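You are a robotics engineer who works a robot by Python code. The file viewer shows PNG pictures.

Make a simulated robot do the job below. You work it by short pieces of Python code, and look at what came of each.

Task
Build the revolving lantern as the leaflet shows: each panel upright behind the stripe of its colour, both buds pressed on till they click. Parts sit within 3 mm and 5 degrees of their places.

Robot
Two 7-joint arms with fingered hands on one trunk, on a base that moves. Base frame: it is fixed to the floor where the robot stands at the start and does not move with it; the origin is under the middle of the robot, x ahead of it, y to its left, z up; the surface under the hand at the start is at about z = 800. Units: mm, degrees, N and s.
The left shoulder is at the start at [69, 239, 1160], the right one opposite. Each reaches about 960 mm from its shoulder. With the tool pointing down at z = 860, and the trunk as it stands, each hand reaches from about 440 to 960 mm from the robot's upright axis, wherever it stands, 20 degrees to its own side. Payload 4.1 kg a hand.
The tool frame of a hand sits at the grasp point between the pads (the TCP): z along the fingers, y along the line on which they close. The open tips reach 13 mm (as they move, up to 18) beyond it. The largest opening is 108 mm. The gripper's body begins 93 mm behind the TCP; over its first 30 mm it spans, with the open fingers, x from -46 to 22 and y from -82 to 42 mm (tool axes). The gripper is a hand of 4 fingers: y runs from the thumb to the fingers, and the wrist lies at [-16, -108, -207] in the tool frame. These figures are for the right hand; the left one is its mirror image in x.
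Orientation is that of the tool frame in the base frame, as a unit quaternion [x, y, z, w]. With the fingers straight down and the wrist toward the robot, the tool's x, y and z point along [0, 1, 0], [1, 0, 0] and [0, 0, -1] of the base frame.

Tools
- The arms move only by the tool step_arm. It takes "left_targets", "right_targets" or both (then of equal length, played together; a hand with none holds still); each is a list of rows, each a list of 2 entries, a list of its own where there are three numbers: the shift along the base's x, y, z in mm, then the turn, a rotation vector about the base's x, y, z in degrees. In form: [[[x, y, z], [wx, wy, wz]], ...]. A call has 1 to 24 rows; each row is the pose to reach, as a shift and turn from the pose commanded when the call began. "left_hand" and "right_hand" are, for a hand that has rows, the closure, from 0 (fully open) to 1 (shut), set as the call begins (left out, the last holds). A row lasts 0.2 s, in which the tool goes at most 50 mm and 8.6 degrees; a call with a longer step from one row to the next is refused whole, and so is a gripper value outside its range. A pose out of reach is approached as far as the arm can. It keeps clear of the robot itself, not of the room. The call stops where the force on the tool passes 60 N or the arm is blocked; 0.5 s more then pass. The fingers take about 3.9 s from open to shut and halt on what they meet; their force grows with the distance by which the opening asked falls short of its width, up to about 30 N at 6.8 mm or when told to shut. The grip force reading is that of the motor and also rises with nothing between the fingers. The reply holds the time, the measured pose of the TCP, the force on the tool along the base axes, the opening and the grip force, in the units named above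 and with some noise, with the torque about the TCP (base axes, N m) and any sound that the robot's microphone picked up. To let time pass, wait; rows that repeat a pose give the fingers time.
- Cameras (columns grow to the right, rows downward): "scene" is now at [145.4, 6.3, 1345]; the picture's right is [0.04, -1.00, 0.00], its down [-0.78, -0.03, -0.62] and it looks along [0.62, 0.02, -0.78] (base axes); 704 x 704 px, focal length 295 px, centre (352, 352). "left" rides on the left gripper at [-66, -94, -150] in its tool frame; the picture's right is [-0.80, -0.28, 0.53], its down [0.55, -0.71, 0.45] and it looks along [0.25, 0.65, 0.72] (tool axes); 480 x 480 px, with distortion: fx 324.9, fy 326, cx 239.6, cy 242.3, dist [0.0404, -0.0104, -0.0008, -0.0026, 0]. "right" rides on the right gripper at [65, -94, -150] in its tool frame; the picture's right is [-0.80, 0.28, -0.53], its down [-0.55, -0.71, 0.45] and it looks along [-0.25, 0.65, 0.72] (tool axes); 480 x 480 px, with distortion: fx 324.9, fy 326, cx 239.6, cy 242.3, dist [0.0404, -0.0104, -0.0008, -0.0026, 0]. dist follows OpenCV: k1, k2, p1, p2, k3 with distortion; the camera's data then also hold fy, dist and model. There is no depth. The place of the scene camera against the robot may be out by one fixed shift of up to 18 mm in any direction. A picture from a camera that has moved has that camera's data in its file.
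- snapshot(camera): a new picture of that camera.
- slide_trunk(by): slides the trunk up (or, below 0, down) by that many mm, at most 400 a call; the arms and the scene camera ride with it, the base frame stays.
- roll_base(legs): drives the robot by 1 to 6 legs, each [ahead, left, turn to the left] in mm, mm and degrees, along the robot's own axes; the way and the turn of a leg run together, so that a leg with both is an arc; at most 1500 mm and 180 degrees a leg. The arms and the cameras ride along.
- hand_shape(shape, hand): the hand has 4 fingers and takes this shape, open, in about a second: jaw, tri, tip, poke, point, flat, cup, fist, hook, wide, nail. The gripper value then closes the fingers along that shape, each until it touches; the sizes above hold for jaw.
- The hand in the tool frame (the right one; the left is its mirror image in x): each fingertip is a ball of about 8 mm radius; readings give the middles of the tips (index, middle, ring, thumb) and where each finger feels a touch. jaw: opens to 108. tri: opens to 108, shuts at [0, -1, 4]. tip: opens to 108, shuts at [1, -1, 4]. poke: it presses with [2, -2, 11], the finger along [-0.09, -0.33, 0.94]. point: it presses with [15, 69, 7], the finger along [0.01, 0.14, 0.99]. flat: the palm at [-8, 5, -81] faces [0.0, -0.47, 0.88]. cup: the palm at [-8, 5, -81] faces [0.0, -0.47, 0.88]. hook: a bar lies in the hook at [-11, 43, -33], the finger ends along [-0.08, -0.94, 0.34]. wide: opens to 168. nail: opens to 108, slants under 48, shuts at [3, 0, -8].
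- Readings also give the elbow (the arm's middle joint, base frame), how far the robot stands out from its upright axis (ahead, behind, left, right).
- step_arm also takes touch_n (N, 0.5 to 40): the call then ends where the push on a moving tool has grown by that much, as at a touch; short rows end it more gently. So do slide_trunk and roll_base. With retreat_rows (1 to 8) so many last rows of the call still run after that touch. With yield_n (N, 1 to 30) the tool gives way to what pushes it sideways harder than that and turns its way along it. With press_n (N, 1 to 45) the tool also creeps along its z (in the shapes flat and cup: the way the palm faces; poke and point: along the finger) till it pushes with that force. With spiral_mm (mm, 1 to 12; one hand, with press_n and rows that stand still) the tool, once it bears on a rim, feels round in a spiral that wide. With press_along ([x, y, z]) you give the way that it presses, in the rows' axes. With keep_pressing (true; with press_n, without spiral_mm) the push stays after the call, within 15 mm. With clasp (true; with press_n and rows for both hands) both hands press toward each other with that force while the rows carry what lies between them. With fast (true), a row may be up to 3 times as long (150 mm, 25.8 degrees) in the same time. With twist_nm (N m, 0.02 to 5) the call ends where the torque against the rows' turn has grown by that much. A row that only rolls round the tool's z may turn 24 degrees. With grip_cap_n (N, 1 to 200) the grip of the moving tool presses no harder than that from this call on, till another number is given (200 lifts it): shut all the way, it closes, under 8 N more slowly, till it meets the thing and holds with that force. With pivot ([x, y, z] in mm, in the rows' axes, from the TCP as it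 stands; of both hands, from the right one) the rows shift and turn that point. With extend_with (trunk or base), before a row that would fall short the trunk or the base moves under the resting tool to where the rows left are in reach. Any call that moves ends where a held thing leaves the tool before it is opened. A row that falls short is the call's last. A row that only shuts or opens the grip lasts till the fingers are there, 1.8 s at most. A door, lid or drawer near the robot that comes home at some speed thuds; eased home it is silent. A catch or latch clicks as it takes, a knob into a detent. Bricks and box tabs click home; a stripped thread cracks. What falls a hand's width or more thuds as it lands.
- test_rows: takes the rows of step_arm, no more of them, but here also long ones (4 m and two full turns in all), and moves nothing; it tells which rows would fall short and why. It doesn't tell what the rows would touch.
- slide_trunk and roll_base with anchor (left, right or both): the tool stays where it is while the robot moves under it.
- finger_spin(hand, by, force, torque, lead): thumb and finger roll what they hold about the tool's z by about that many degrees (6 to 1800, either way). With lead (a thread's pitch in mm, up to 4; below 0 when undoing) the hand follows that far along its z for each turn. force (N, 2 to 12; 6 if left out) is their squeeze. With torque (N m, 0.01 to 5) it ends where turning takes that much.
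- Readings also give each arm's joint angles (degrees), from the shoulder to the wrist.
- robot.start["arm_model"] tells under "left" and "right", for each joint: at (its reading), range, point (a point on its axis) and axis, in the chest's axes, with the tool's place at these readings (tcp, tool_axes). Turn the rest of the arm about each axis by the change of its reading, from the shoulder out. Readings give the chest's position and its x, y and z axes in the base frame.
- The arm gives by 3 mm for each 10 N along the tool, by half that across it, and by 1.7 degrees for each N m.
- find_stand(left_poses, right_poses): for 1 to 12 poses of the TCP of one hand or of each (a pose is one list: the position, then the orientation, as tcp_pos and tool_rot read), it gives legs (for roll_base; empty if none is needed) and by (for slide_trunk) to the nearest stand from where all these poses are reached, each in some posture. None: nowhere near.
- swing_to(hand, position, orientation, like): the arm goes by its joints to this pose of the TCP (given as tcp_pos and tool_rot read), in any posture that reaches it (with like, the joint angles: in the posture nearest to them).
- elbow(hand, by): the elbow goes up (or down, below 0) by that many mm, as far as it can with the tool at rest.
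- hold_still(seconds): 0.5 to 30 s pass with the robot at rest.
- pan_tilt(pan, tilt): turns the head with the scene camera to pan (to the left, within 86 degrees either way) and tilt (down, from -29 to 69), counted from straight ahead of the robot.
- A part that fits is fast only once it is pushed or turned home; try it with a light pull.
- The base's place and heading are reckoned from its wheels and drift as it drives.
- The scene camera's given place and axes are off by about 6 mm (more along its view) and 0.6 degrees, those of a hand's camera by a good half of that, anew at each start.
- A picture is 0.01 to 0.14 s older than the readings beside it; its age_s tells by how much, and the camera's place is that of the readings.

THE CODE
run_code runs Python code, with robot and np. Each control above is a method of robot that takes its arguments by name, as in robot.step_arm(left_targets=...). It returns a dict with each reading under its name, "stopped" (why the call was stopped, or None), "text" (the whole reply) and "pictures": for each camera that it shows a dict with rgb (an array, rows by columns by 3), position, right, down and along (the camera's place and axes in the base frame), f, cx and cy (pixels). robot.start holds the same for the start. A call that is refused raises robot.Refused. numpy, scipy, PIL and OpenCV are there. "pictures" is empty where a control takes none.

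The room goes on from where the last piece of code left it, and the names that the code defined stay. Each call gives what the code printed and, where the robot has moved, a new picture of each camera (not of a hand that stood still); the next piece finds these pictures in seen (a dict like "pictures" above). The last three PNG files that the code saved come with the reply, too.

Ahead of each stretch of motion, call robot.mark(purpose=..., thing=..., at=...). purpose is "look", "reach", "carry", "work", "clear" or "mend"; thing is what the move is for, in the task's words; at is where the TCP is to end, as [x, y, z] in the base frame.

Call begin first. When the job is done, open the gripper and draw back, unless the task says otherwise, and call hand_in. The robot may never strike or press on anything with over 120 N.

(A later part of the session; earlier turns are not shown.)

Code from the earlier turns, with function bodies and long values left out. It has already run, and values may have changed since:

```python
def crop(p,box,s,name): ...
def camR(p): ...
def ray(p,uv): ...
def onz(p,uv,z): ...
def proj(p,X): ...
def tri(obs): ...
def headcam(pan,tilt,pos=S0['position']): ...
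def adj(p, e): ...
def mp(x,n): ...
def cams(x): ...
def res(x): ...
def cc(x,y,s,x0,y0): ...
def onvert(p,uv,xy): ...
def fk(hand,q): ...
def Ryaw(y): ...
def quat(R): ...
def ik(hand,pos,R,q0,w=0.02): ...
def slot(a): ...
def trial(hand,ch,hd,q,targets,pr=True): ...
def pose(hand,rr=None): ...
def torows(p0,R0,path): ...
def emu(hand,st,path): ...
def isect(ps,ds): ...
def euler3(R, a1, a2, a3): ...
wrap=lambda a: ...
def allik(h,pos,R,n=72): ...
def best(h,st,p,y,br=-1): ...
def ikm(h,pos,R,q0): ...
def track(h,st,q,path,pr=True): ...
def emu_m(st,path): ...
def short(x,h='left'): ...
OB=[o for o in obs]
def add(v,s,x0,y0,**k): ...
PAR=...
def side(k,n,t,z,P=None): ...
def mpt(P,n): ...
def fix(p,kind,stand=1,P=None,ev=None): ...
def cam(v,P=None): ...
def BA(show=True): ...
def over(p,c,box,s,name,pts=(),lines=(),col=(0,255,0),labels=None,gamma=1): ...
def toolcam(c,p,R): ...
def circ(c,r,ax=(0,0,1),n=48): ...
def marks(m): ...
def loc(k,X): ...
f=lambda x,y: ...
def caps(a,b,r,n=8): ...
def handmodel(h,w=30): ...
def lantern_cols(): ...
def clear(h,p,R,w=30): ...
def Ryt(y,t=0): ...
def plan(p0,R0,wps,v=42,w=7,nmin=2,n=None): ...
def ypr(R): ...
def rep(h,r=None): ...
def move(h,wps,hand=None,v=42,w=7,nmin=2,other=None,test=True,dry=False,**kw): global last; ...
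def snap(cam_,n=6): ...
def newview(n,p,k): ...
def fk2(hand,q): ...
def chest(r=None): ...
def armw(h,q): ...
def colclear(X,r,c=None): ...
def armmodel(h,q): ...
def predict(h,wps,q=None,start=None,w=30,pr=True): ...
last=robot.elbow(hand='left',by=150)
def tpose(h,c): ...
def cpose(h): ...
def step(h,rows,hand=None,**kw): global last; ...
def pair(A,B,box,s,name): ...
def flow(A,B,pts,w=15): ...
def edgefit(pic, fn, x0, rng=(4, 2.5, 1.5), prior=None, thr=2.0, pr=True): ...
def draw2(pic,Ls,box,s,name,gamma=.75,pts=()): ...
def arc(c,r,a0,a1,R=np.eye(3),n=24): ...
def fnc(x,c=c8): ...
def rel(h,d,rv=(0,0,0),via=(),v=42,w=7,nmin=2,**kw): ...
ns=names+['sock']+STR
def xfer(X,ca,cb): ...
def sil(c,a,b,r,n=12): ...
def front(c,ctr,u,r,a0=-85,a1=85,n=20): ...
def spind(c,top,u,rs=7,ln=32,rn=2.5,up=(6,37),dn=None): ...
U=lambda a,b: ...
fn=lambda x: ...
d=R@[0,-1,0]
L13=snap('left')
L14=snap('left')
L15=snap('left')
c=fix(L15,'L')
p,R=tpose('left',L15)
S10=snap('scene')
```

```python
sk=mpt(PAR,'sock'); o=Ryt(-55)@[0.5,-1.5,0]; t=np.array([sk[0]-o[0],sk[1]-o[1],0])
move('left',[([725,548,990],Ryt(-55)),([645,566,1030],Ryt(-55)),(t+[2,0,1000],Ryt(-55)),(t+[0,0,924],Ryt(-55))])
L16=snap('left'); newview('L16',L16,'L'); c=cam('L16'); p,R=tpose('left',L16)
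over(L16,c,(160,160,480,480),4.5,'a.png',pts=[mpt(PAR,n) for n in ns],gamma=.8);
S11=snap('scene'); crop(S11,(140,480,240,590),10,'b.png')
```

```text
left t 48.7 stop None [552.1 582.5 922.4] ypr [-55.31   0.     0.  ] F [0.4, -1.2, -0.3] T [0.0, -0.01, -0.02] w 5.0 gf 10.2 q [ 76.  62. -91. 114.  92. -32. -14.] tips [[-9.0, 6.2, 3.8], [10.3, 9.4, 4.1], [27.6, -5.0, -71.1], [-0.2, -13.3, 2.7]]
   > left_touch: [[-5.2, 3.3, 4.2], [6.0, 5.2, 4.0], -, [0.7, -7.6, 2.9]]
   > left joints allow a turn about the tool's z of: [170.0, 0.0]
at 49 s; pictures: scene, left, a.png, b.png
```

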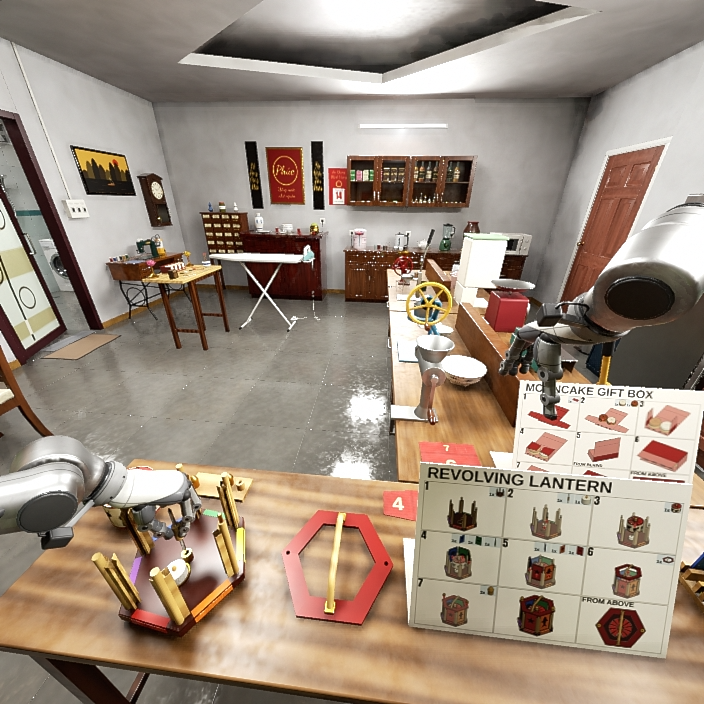

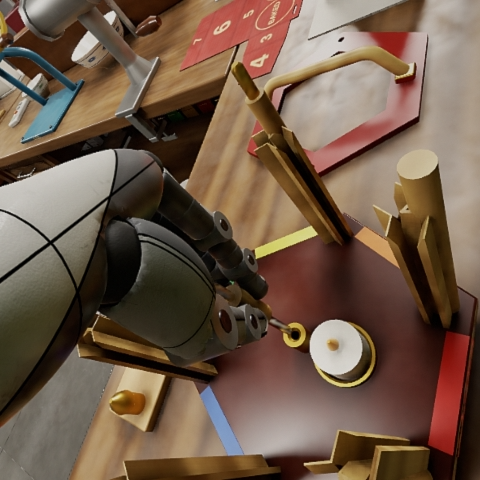

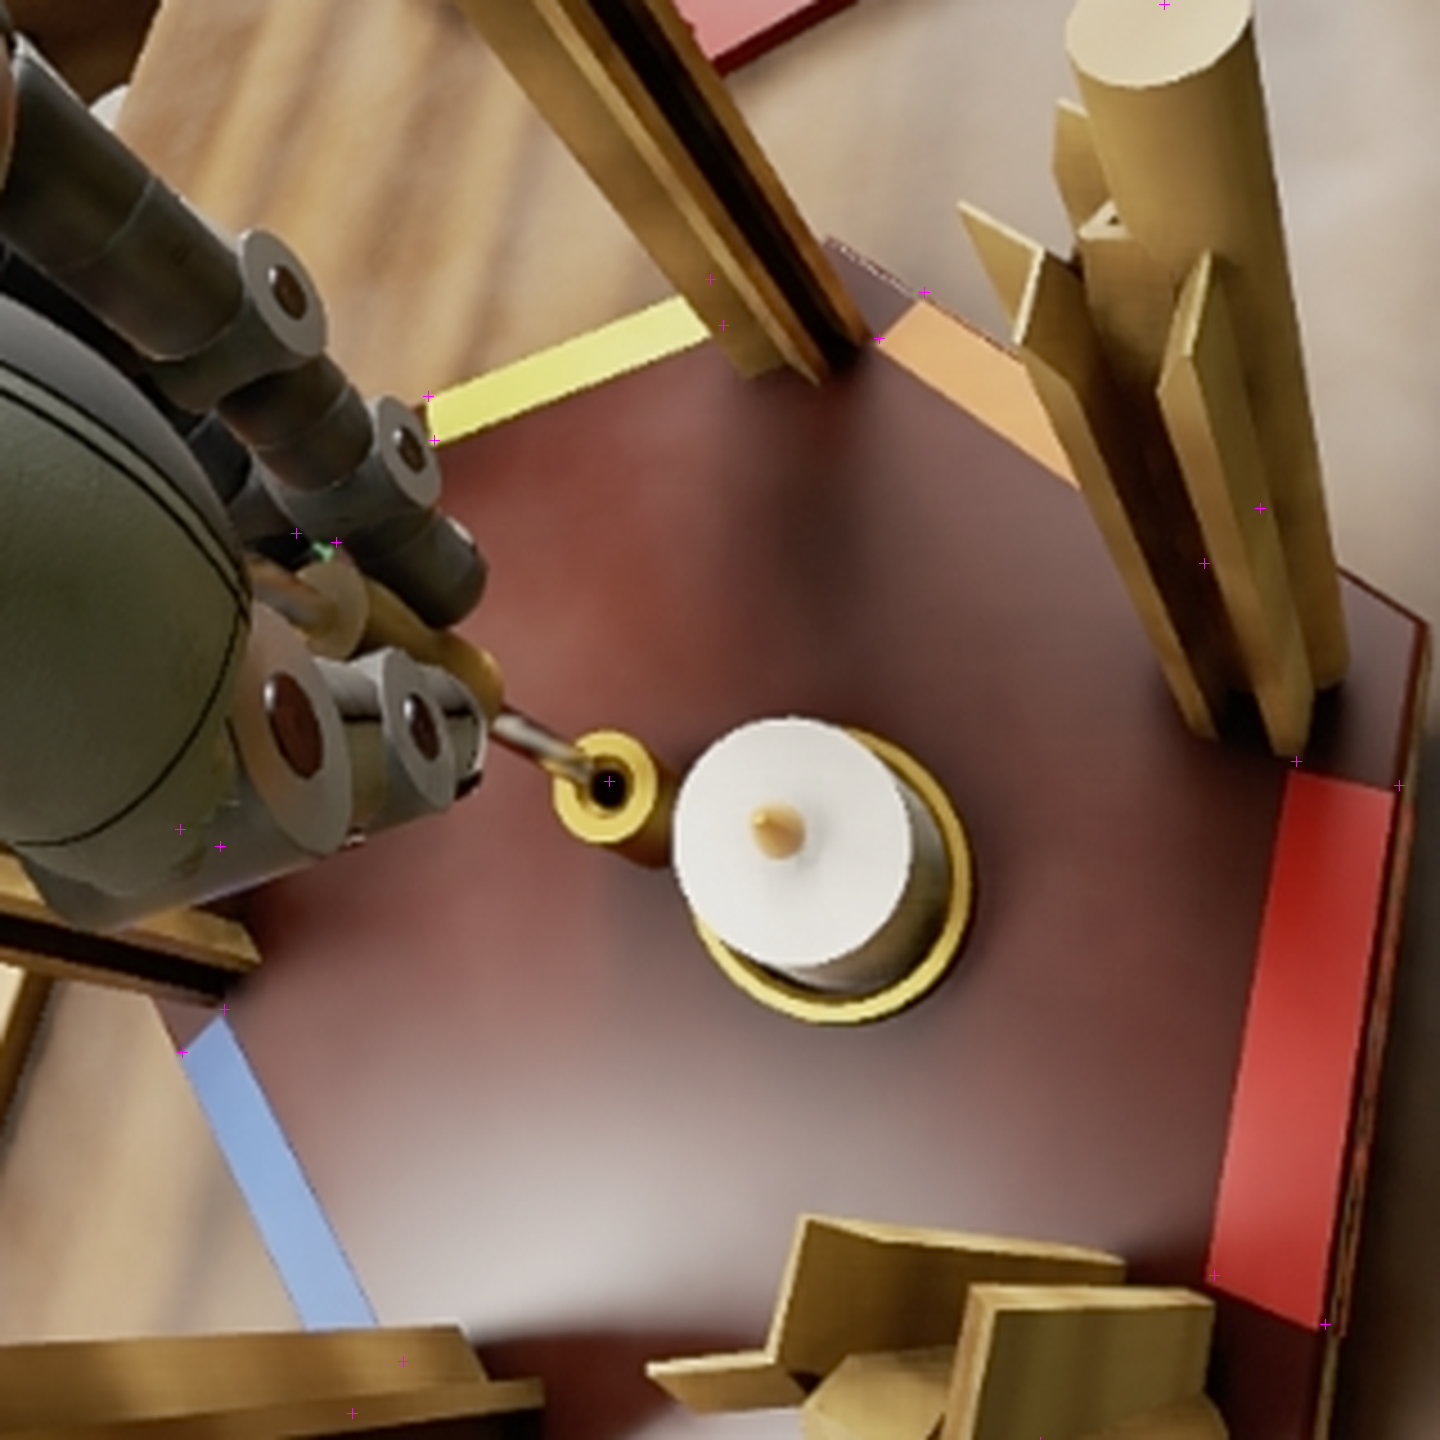

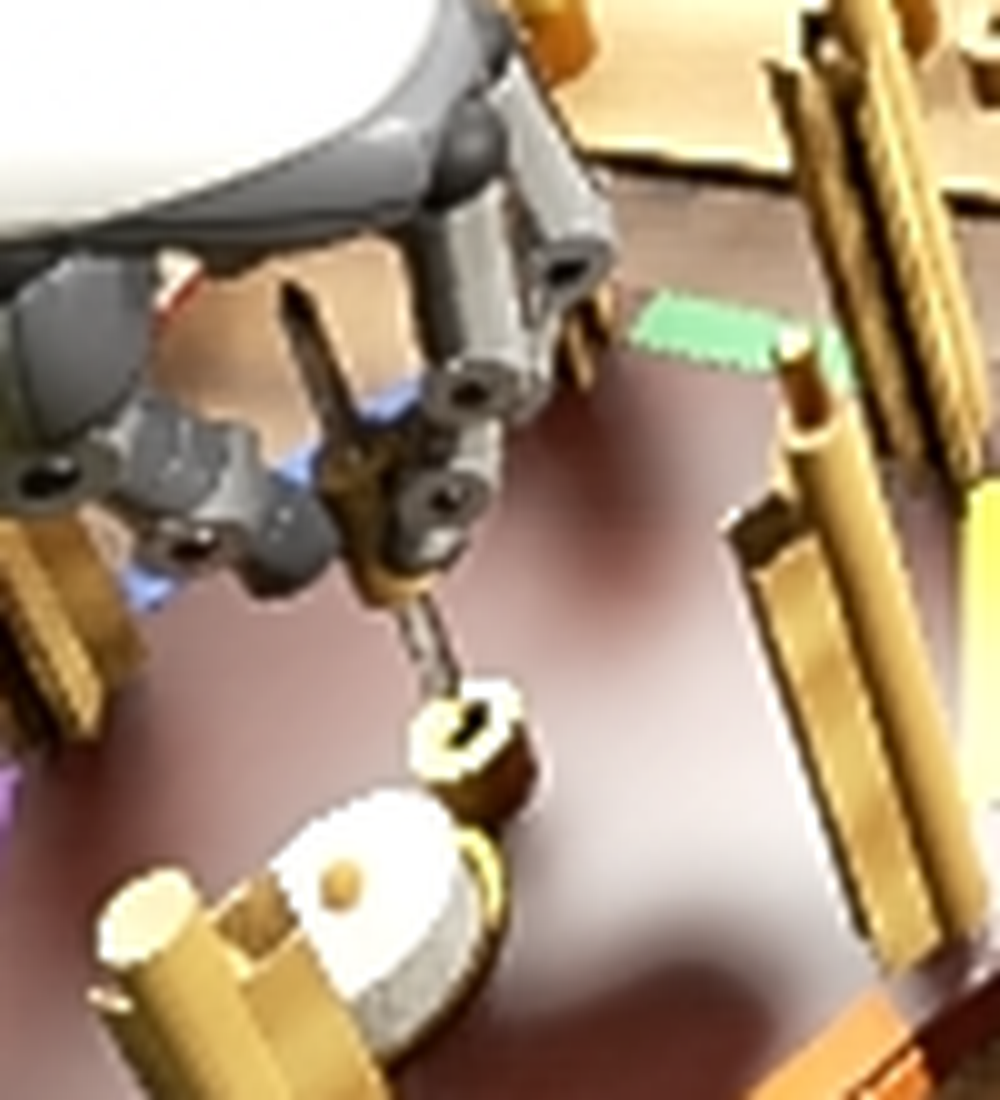

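```python
add('L16',4.5,160,160,sock=(605,786),sYop=(426,402),sYip=(432,447),sOop=(922,299),sOip=(877,345),sRip=(1290,769),sRop=(1393,793),sRim=(1207,1281),sRom=(1317,1331),sBim=(221,1014),sBom=(180,1057),RO=(1159,20))
OB.append(('L16','hR',(341.5,39.3)))
BA(['c','geo','st','eL'])
sk=mpt(PAR,'sock')
def pin(c,X,uv):
    q=dict(c); d=np.array(uv)-proj(c,X); q['cx']=c['cx']+d[0]; q['cy']=c['cy']+d[1]; return q
c=cam('L16'); cs=pin(fix(S11,'S'),sk,cc(467,729,10,140,480))
print(proj(cs,mpt(PAR,'RO'))-cc(147,918,10,140,480),proj(cs,mpt(PAR,'OYp'))-cc(793,343,10,140,480))
def fL(x):
    u=U(x[2],x[3]); b=np.array([x[0],x[1],848.]); return sil(c,b+16*u,b+42*u,2.85,14)+sil(c,b+92*u,b+102*u,2.85,5)+[front(c,b+x[4]*u,u,7.5,-70,70,14)]
def fS(x):
    u=U(x[2],x[3]); b=np.array([x[0],x[1],848.]); return sil(cs,b+20*u,b+42*u,2.85,8)+sil(cs,b+100*u,b+124*u,2.85,8)
T1=tri([(c,cc(588,772,4.5,160,160)),(cs,cc(445,688,10,140,480))]); T2=tri([(c,cc(324,612,4.5,160,160)),(cs,cc(352,445,10,140,480))]); print(T1,T2,sk)
u=(T2[0]-T1[0]); print(np.degrees(u[:2]/u[2]))
x0=[*T1[0][:2],0,0,87]
x=edgefit(L16,fL,x0,rng=(2,1.5),prior=lambda x:[(x[0]-x0[0])/1,(x[1]-x0[1])/1,x[2]/1.5,x[3]/1.5])
draw2(L16,fL(x)+[proj(c,np.array([sk,sk+[0,0,130]]))],(210,270,330,370),9,'a.png'); draw2(S11,fS(x)+[proj(cs,np.array([sk,sk+[0,0,130]]))],(155,500,205,565),16,'b.png')
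```

```text
S0 rms 0.31 [-0.6  -0.14  0.16  0.01  0.02  0.01] []
S1 rms 0.25 [ 0.16  0.13  0.26  0.03 -0.   -0.01] [('OY', [0.2, 0.9])]
L0 rms 0.44 [ 0.48  0.92  0.2   0.06 -0.08  0.03] [('OY', [1.0, 0.8]), ('YG', [-0.9, 0.0])]
L1 rms 0.37 [ 0.25 -0.6  -0.26 -0.01 -0.03  0.04] [('OY', [1.2, -1.0])]
S3 rms 0.29 [ 0.66 -0.09 -0.28 -0.1   0.02 -0.06] []
R2 rms 0.28 [-0.23  0.18 -0.23  0.03  0.02 -0.02] []
L2 rms 0.14 [-0.18  0.42  0.46 -0.02  0.01  0.03] []
L3 rms 0.33 [-0.34 -0.32 -0.09  0.02 -0.06 -0.01] [('BP', [-0.2, -1.1])]
L4 rms 0.32 [ 0.33 -0.18 -0.02 -0.01 -0.02  0.02] [('budR', [-0.9, 0.8])]
L5 rms 0.25 [-0.27  0.15  0.42 -0.04  0.02  0.07] []
L8 rms 0.27 [ 0.13  0.67 -0.26  0.05 -0.03 -0.04] []
L9 rms 0.16 [-0.8  -0.04 -0.41 -0.04  0.12 -0.01] []
L12 rms 0.16 [ 0.26 -0.    0.17 -0.05  0.08 -0.02] []
L16 rms 0.15 [ 0.07 -0.72 -0.38  0.01  0.04 -0.1 ] []
c [553.79 584.03  -9.39] +- [0.61 0.63 0.11]
geo [103.32 977.67 847.67 996.78] +- [0.24 2.31 2.4  2.32]
st [ 90.44 102.38  34.05 826.55] +- [0.21 0.23 0.09 2.39]
eL [-0.09  2.48 -4.08 -0.13  0.14  0.09] +- [1.22 1.05 1.83 0.08 0.07 0.09]
[0.36 0.55] [0.49 0.39]
(array([551.97, 584.57, 861.74]), [array([-2. , -0.5]), array([-0.3,  0.9])]) (array([553.37, 583.82, 936.1 ]), [array([-1.9, -0.2]), array([-0.1,  0.7])]) [553.79 584.03 847.67]
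[ 1.07 -0.58]
fit [552.86 584.22   2.9   -1.05  80.08] +- [1.31 0.5  2.35 0.92 4.4 ] n 31 / 52 med 0.31 rms 0.78
at 49 s; pictures: a.png, b.png
```

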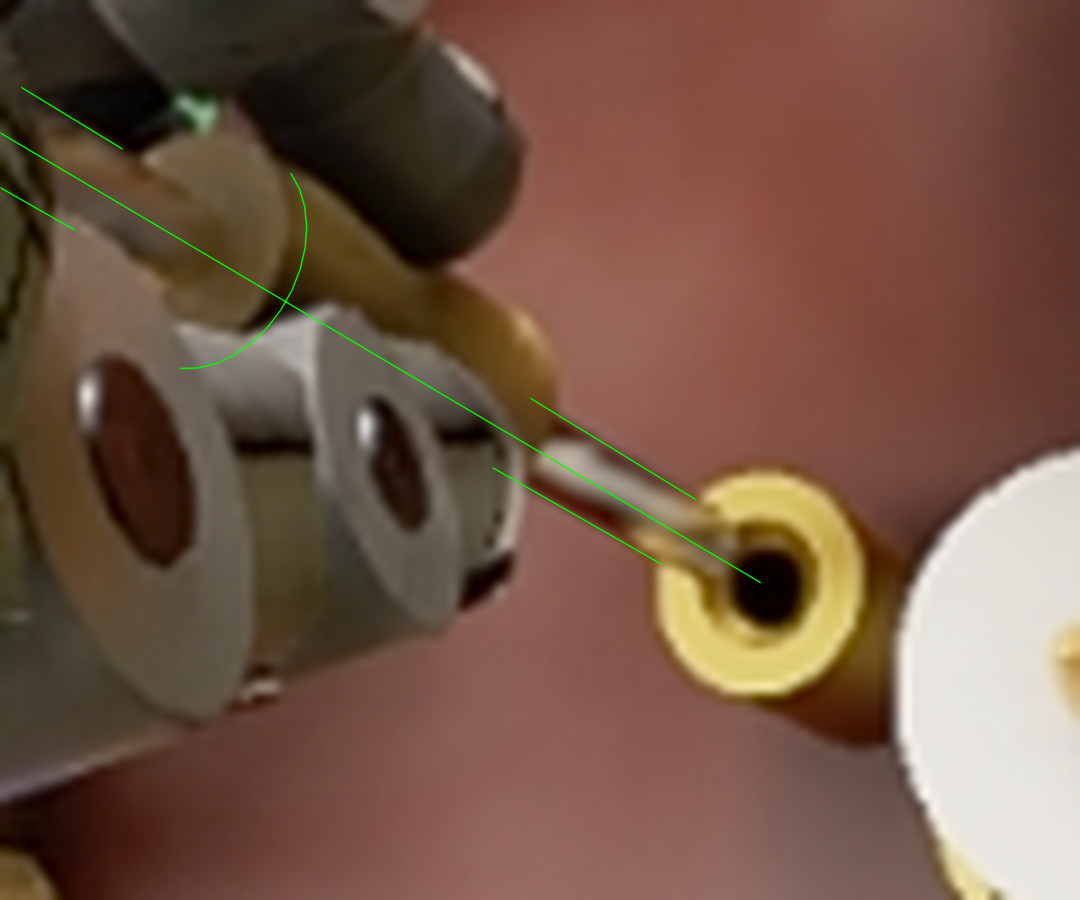

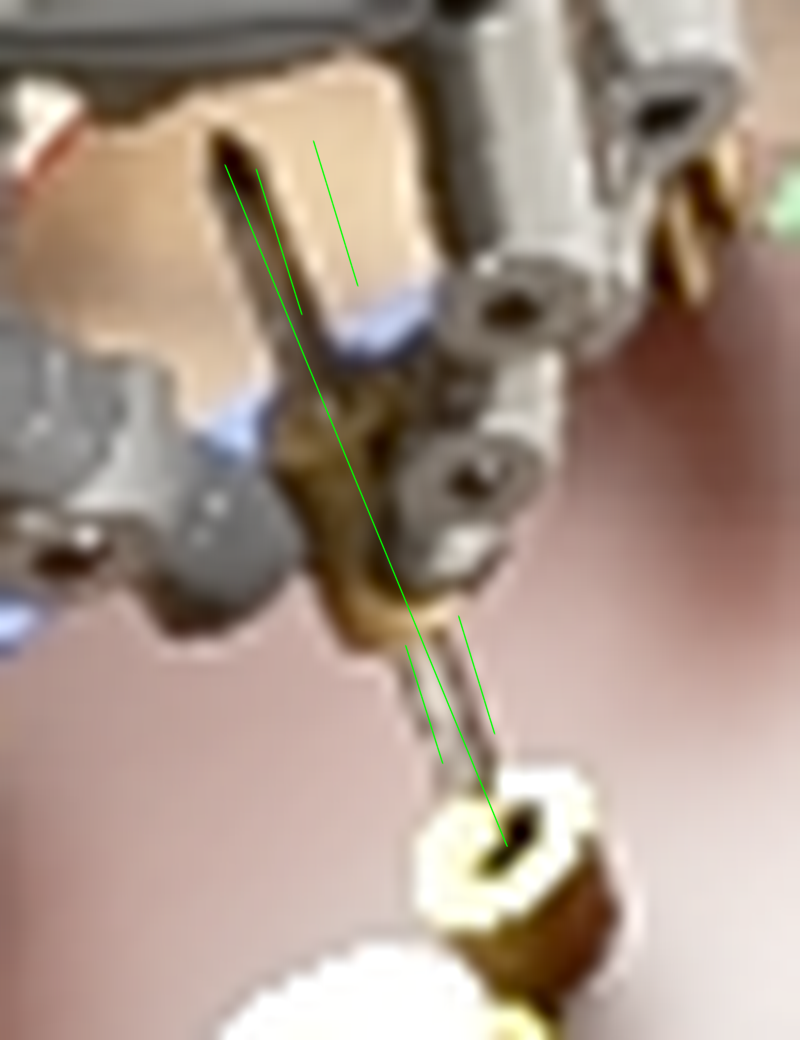

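```python
step('left',[[1.4,-.45,-3],[1.4,-.45,-7]]+[[1.4-.6*min(1,max(0,z-16)/15),-.45,-z] for z in np.arange(10,40.1,2)],touch_n=3)
L17=snap('left'); c=fix(L17,'L')
draw2(L17,[proj(c,np.array([sk,sk+[0,0,130]]))],(200,250,340,370),7,'a.png'); S12=snap('scene',3); draw2(S12,[proj(cs,np.array([sk,sk+[0,0,130]]))],(150,500,215,575),12,'b.png')
```

```text
left t 52.5 stop stopped in row 17 (left hand): the force on the tool changed by as much as was asked; the commanded pose now lies on the row's line, as far along as the tool got [554.8 582.4 890. ] ypr [-55.31   0.     0.  ] F [-1.1, 0.6, 0.1] T [-0.04, 0.01, -0.02] w 5.4 gf 10.1 q [ 73.  60. -91. 111.  89. -30. -14.] tips [[-10.0, 5.1, 3.8], [9.5, 8.9, 3.3], [27.6, -5.0, -71.1], [-0.2, -13.3, 2.7]]
   > left_touch: [[-5.0, 2.8, 3.8], [5.8, 5.4, 4.1], -, [0.5, -6.1, 2.8]]
   > left joints allow a turn about the tool's z of: [170.0, 0.0]
   > stopped in row 17 (left hand): the force on the tool changed by as much as was asked; the commanded pose now lies on the row's line, as far along as the tool got
at 53 s; pictures: scene, left, a.png, b.png
```

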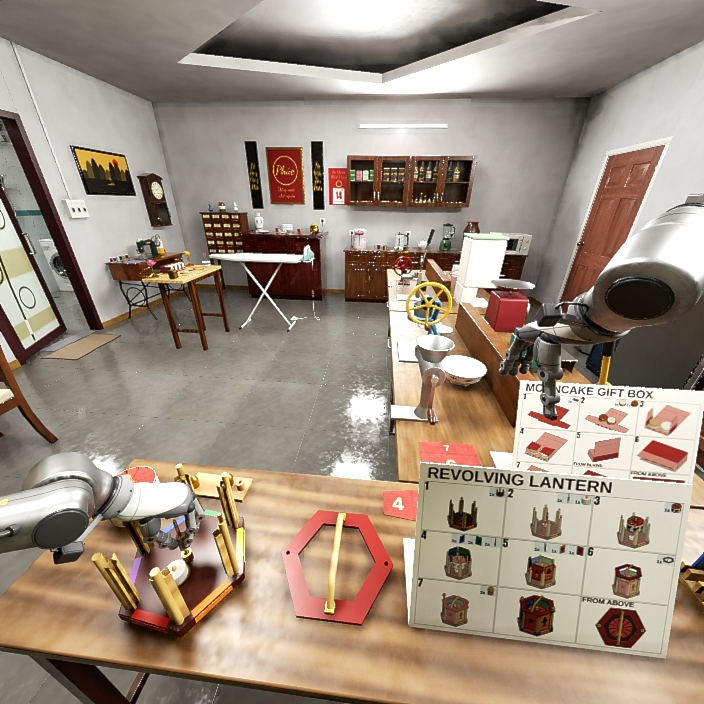

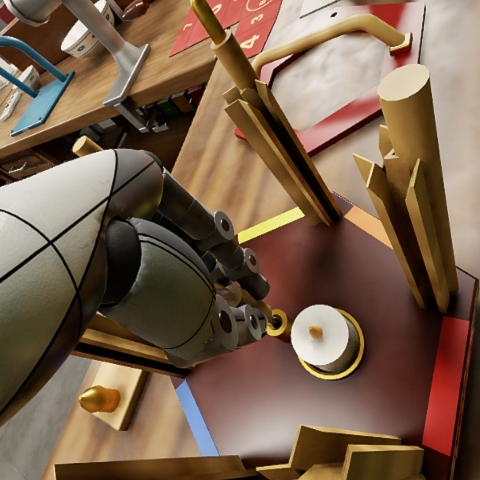

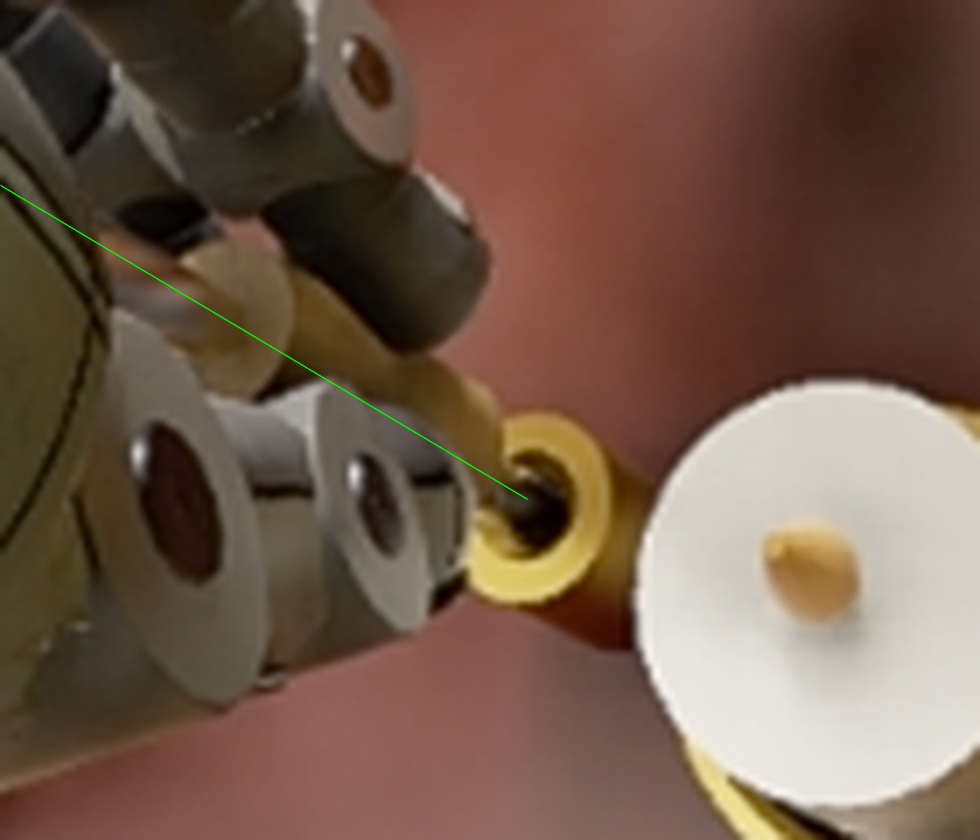

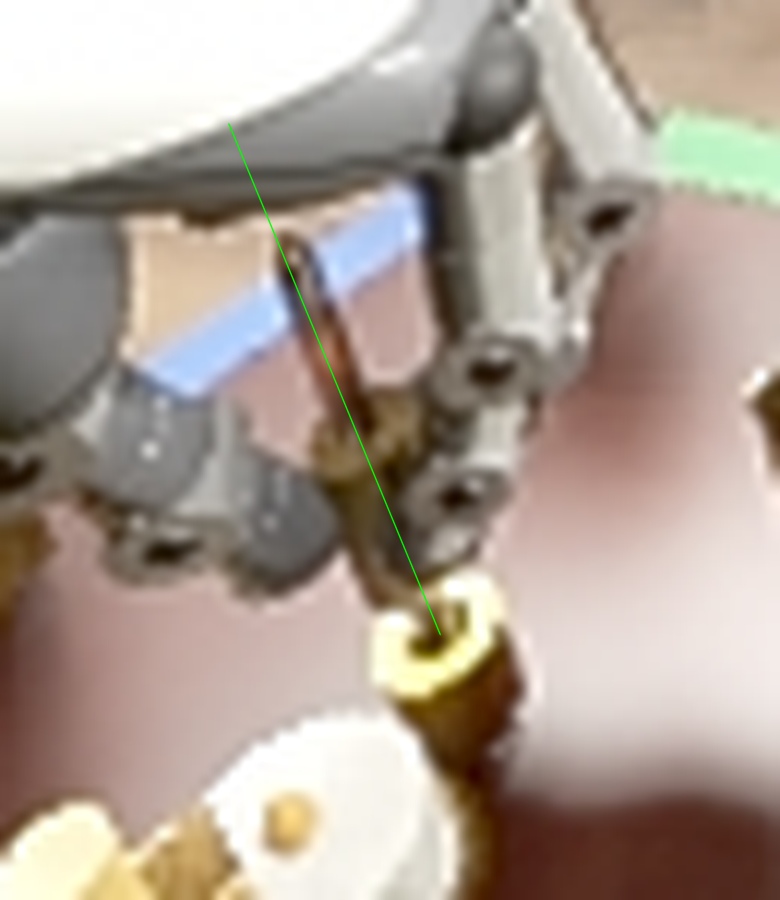

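```python
robot.mark(purpose="clear",thing="spindle",at=[555,583,1015])
step('left',[[0,0,0]],hand=0.6)
rel('left',[0,0,125],via=[([0,0,60],[0,0,0])],v=32)
L18=snap('left'); newview('L18',L18,'L'); c=cam('L18')
over(L18,c,(200,200,480,480),5,'a.png',pts=[mpt(PAR,n) for n in ns]+[[*sk[:2],903],[*sk[:2],949.4]],gamma=.8);
S13=snap('scene'); over(S13,cs,(140,480,240,590),10,'b.png',pts=[sk,[*sk[:2],903],[*sk[:2],949.4]]);
```

```text
left t 54.2 stop None [554.6 582.3 889.8] ypr [-55.31   0.     0.  ] F [0.5, 0.2, 0.2] T [0.04, -0.01, 0.0] w 42.8 gf 0.0 q [ 73.  60. -91. 111.  89. -30. -14.] tips [[-10.2, 29.0, 4.5], [9.1, 29.6, 4.4], [26.5, -8.6, -60.1], [2.6, -29.3, 3.2]]
   > left_mean force: [0.03, -0.07, 0.28]
   > right_mean force: [-0.14, 0.18, -0.11]
   > left joints allow a turn about the tool's z of: [170.0, 0.0]
left t 55.9 stop None [ 554.1  582.8 1015.1] ypr [-55.31   0.     0.  ] F [-0.1, -1.0, 0.1] T [-0.01, 0.0, -0.01] w 43.1 gf 0.1 q [ 82.  67. -85. 116. 101. -40. -14.] tips [[-10.2, 29.0, 4.5], [9.5, 30.8, 4.4], [26.5, -8.6, -60.1], [2.6, -29.3, 3.2]]
   > left joints allow a turn about the tool's z of: [170.0, -160.0]
at 56 s; pictures: scene, left, a.png, b.png
```

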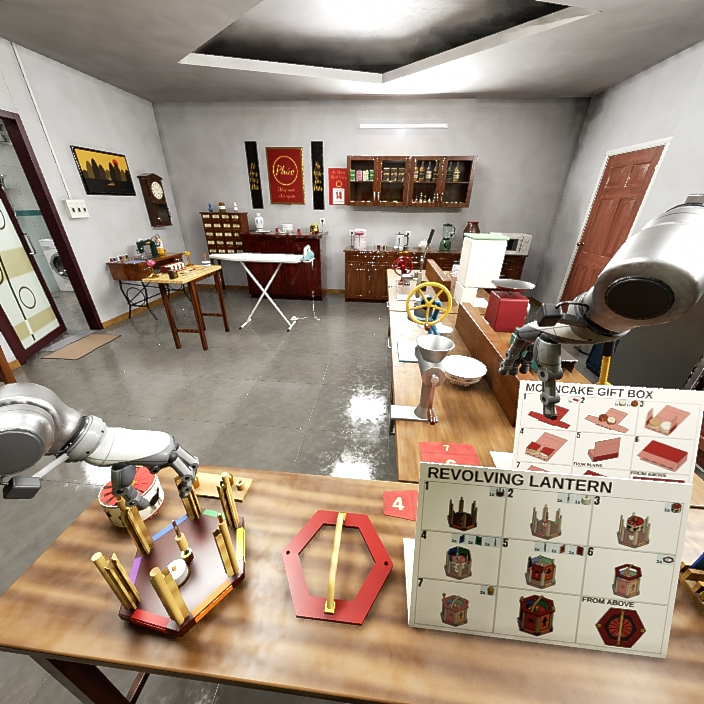

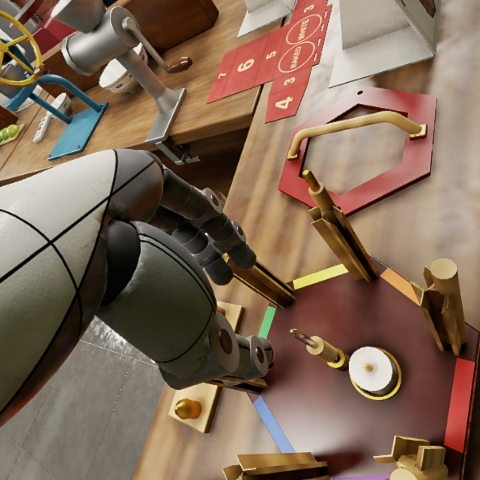

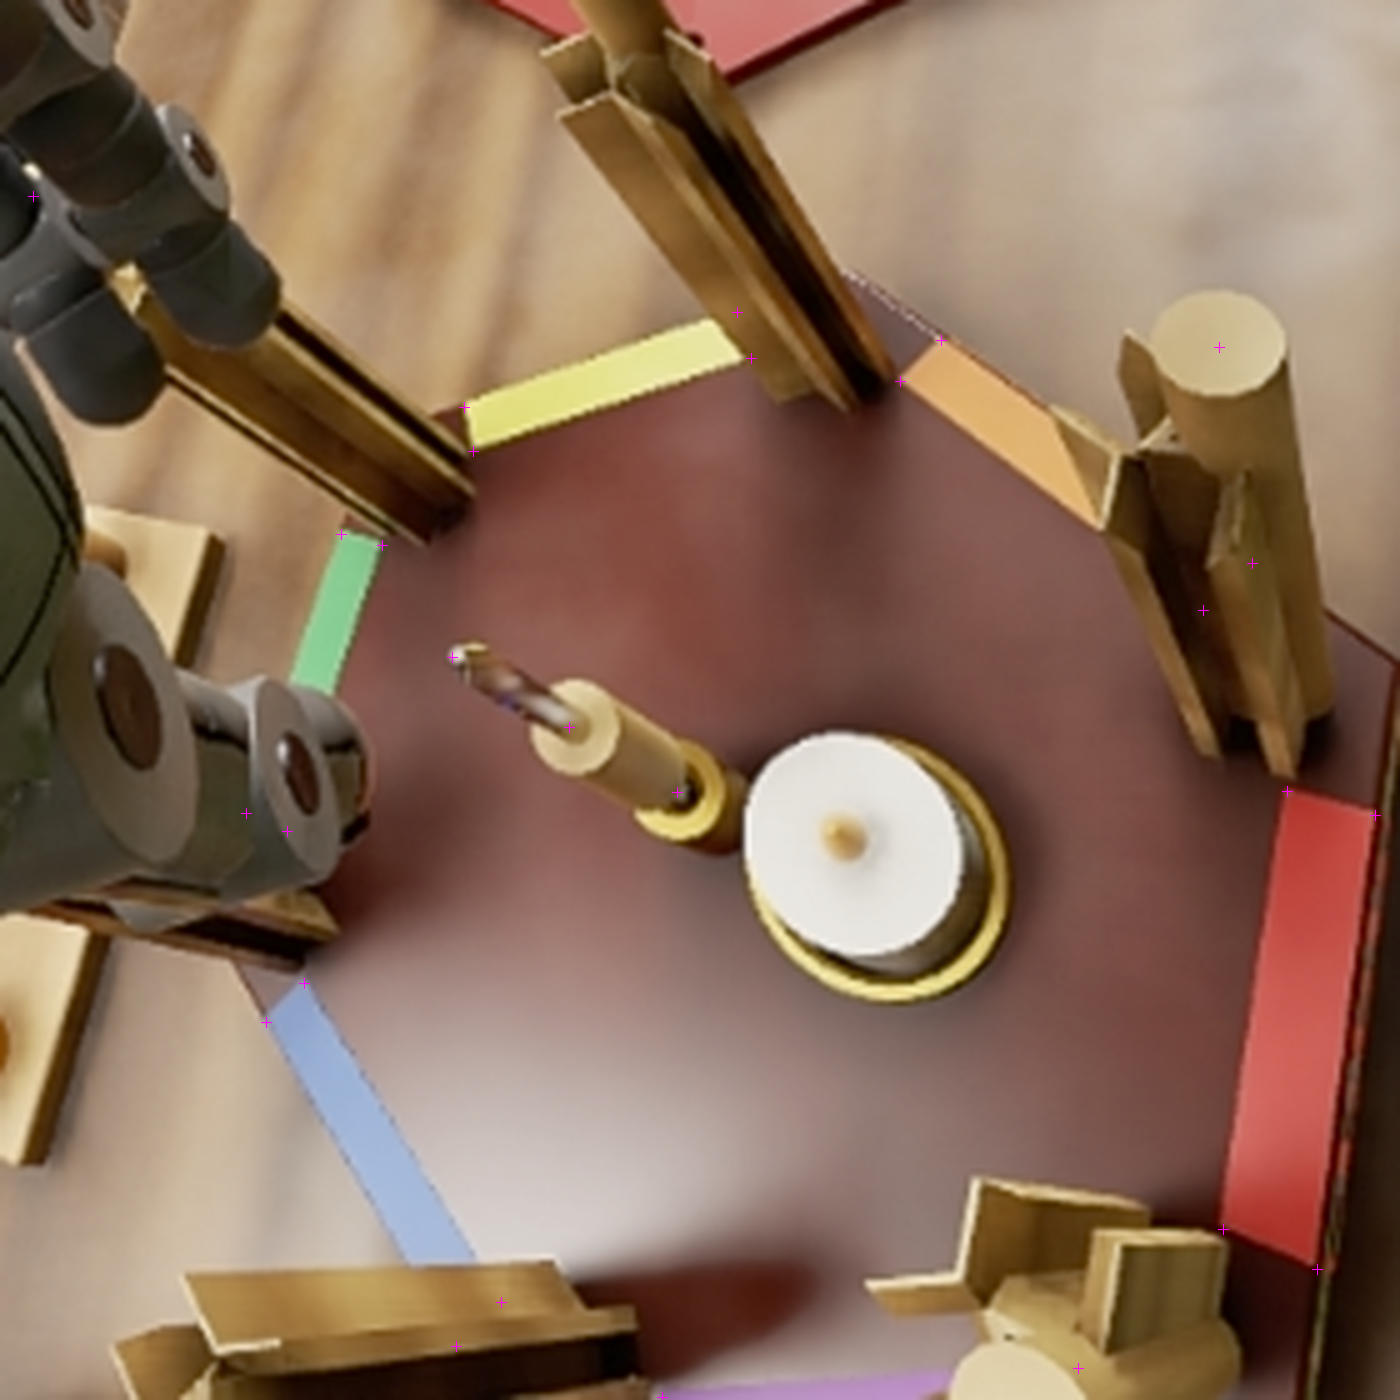

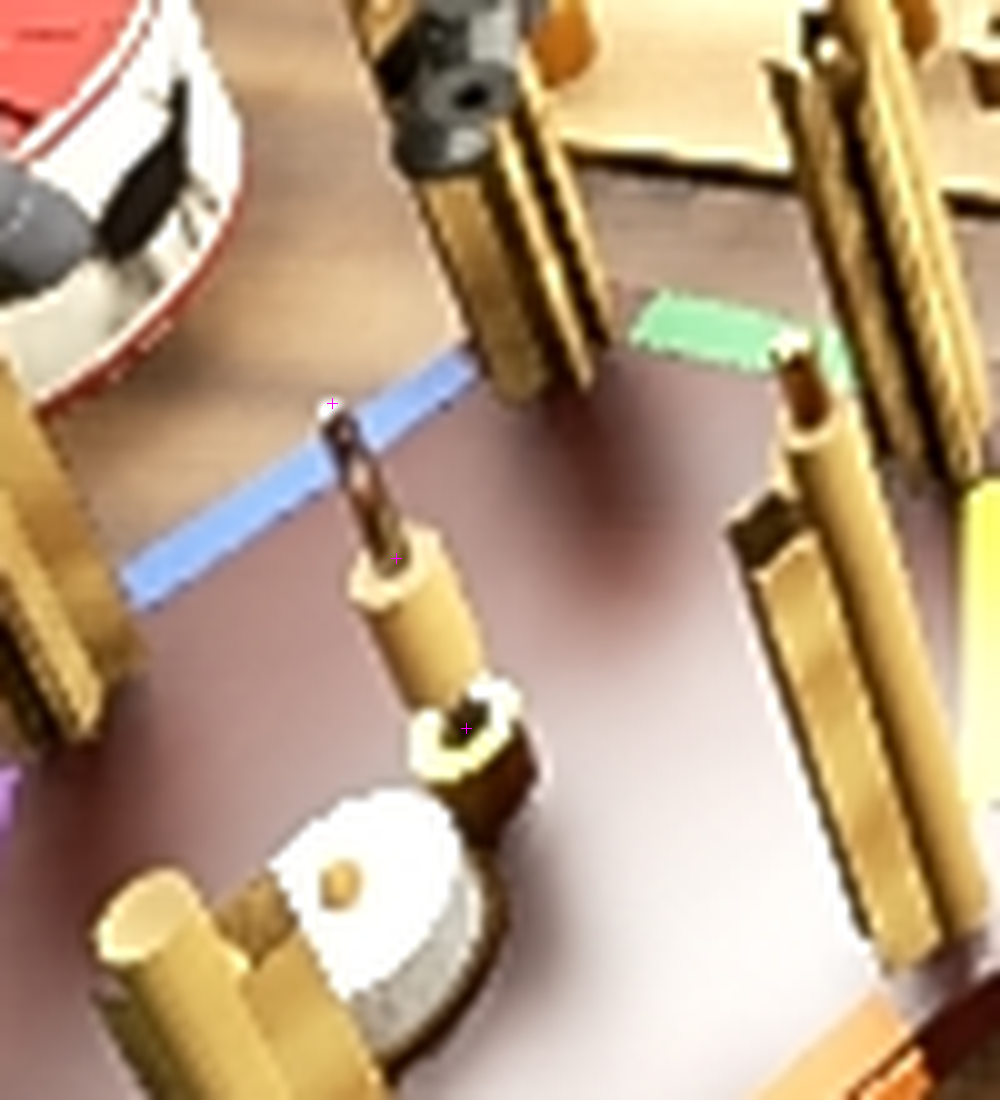

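```python
add('L18',5,200,200,RO=(1218,343),sYop=(465,405),sYip=(472,451),sOop=(942,339),sOip=(901,381),sRip=(1286,789),sRop=(1376,813),sRim=(1221,1227),sRom=(1316,1267),sBim=(304,981),sBom=(266,1021),sGom=(342,531),sGim=(383,542),ntip=(458,656))
kn=PAR['p_knob']; robot.mark(purpose="reach",thing="drum",at=[kn[0],kn[1],893])
predict('left',[([kn[0],kn[1],1010],Ryt(-45)),([kn[0],kn[1],890],Ryt(-45)),([kn[0],kn[1],1110],Ryt(-45)),([554,584,1110],Ryt(-55)),([554,584,970],Ryt(-55))],w=42)
move('left',[([580,670,1045],Ryt(-52)),([660,765,1020],Ryt(-46)),([kn[0],kn[1],975],Ryt(-45)),([kn[0],kn[1],935],Ryt(-45))])
L19=snap('left'); newview('L19',L19,'L'); c=cam('L19'); p,R=tpose('left',L19)
```

```text
pred [ 678.  781. 1010.] [ 78.  53. -74.  62. 120. -60. -50.] elbow [ 281.  801. 1267.] arm 183 hand 5 leaflet 482
  pred [678. 781. 890.] [ 70.  46. -73.  53. 120. -55. -58.] elbow [ 298.  781. 1199.] arm 146 hand 108 leaflet 601
  pred [ 678.  781. 1110.] [ 86.  56. -73.  61. 122. -67. -46.] elbow [ 277.  799. 1316.] arm 156 hand 114 leaflet 603
  pred [ 554.  584. 1110.] [ 89.  70. -79. 115. 112. -48. -16.] elbow [ 200.  836. 1356.] arm 277 hand 99 leaflet 508
  pred [554. 584. 970.] [ 79.  65. -87. 114.  97. -36. -15.] elbow [ 220.  837. 1290.] arm 140 hand 39 leaflet 464
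left t 58.4 stop None [677.4 781.1 933.8] ypr [-44.97   0.     0.  ] F [0.5, 0.1, -0.4] T [0.03, -0.03, -0.02] w 43.1 gf 0.1 q [ 72.  50. -73.  60. 118. -55. -52.] tips [[-10.2, 29.0, 4.5], [9.5, 30.8, 4.4], [26.5, -8.6, -60.1], [2.6, -29.3, 3.2]]
   > left joints allow a turn about the tool's z of: [20.0, -20.0]
at 58 s; pictures: scene, left
```

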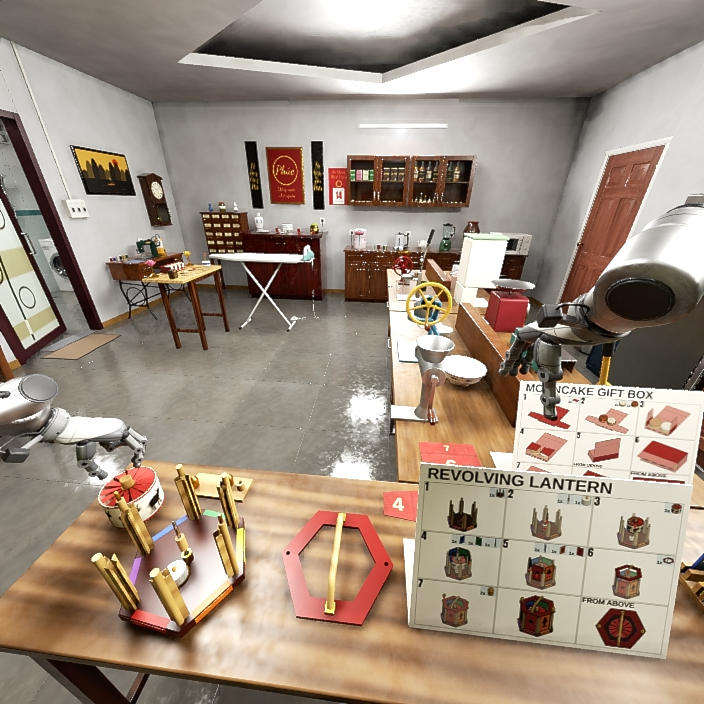

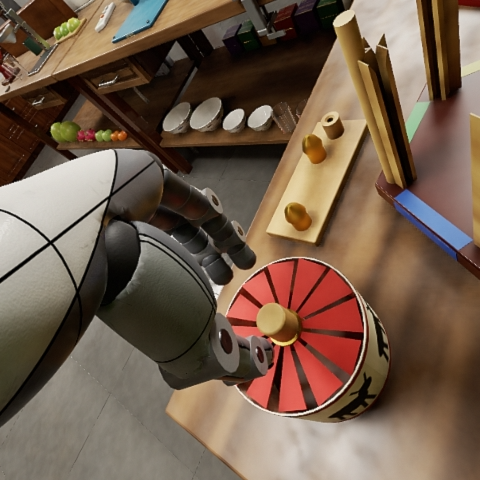

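```python
over(L19,c,(210,240,410,440),6,'a.png',pts=[kn,p+R@[0,0,35]],gamma=.8);
over(L19,c,(260,0,480,270),5,'b.png',pts=[mpt(PAR,n) for n in ['GB','sBom','sBim','sBop','sBip','sGom']],gamma=.8);
```

```text
at 58 s; pictures: a.png, b.png
```

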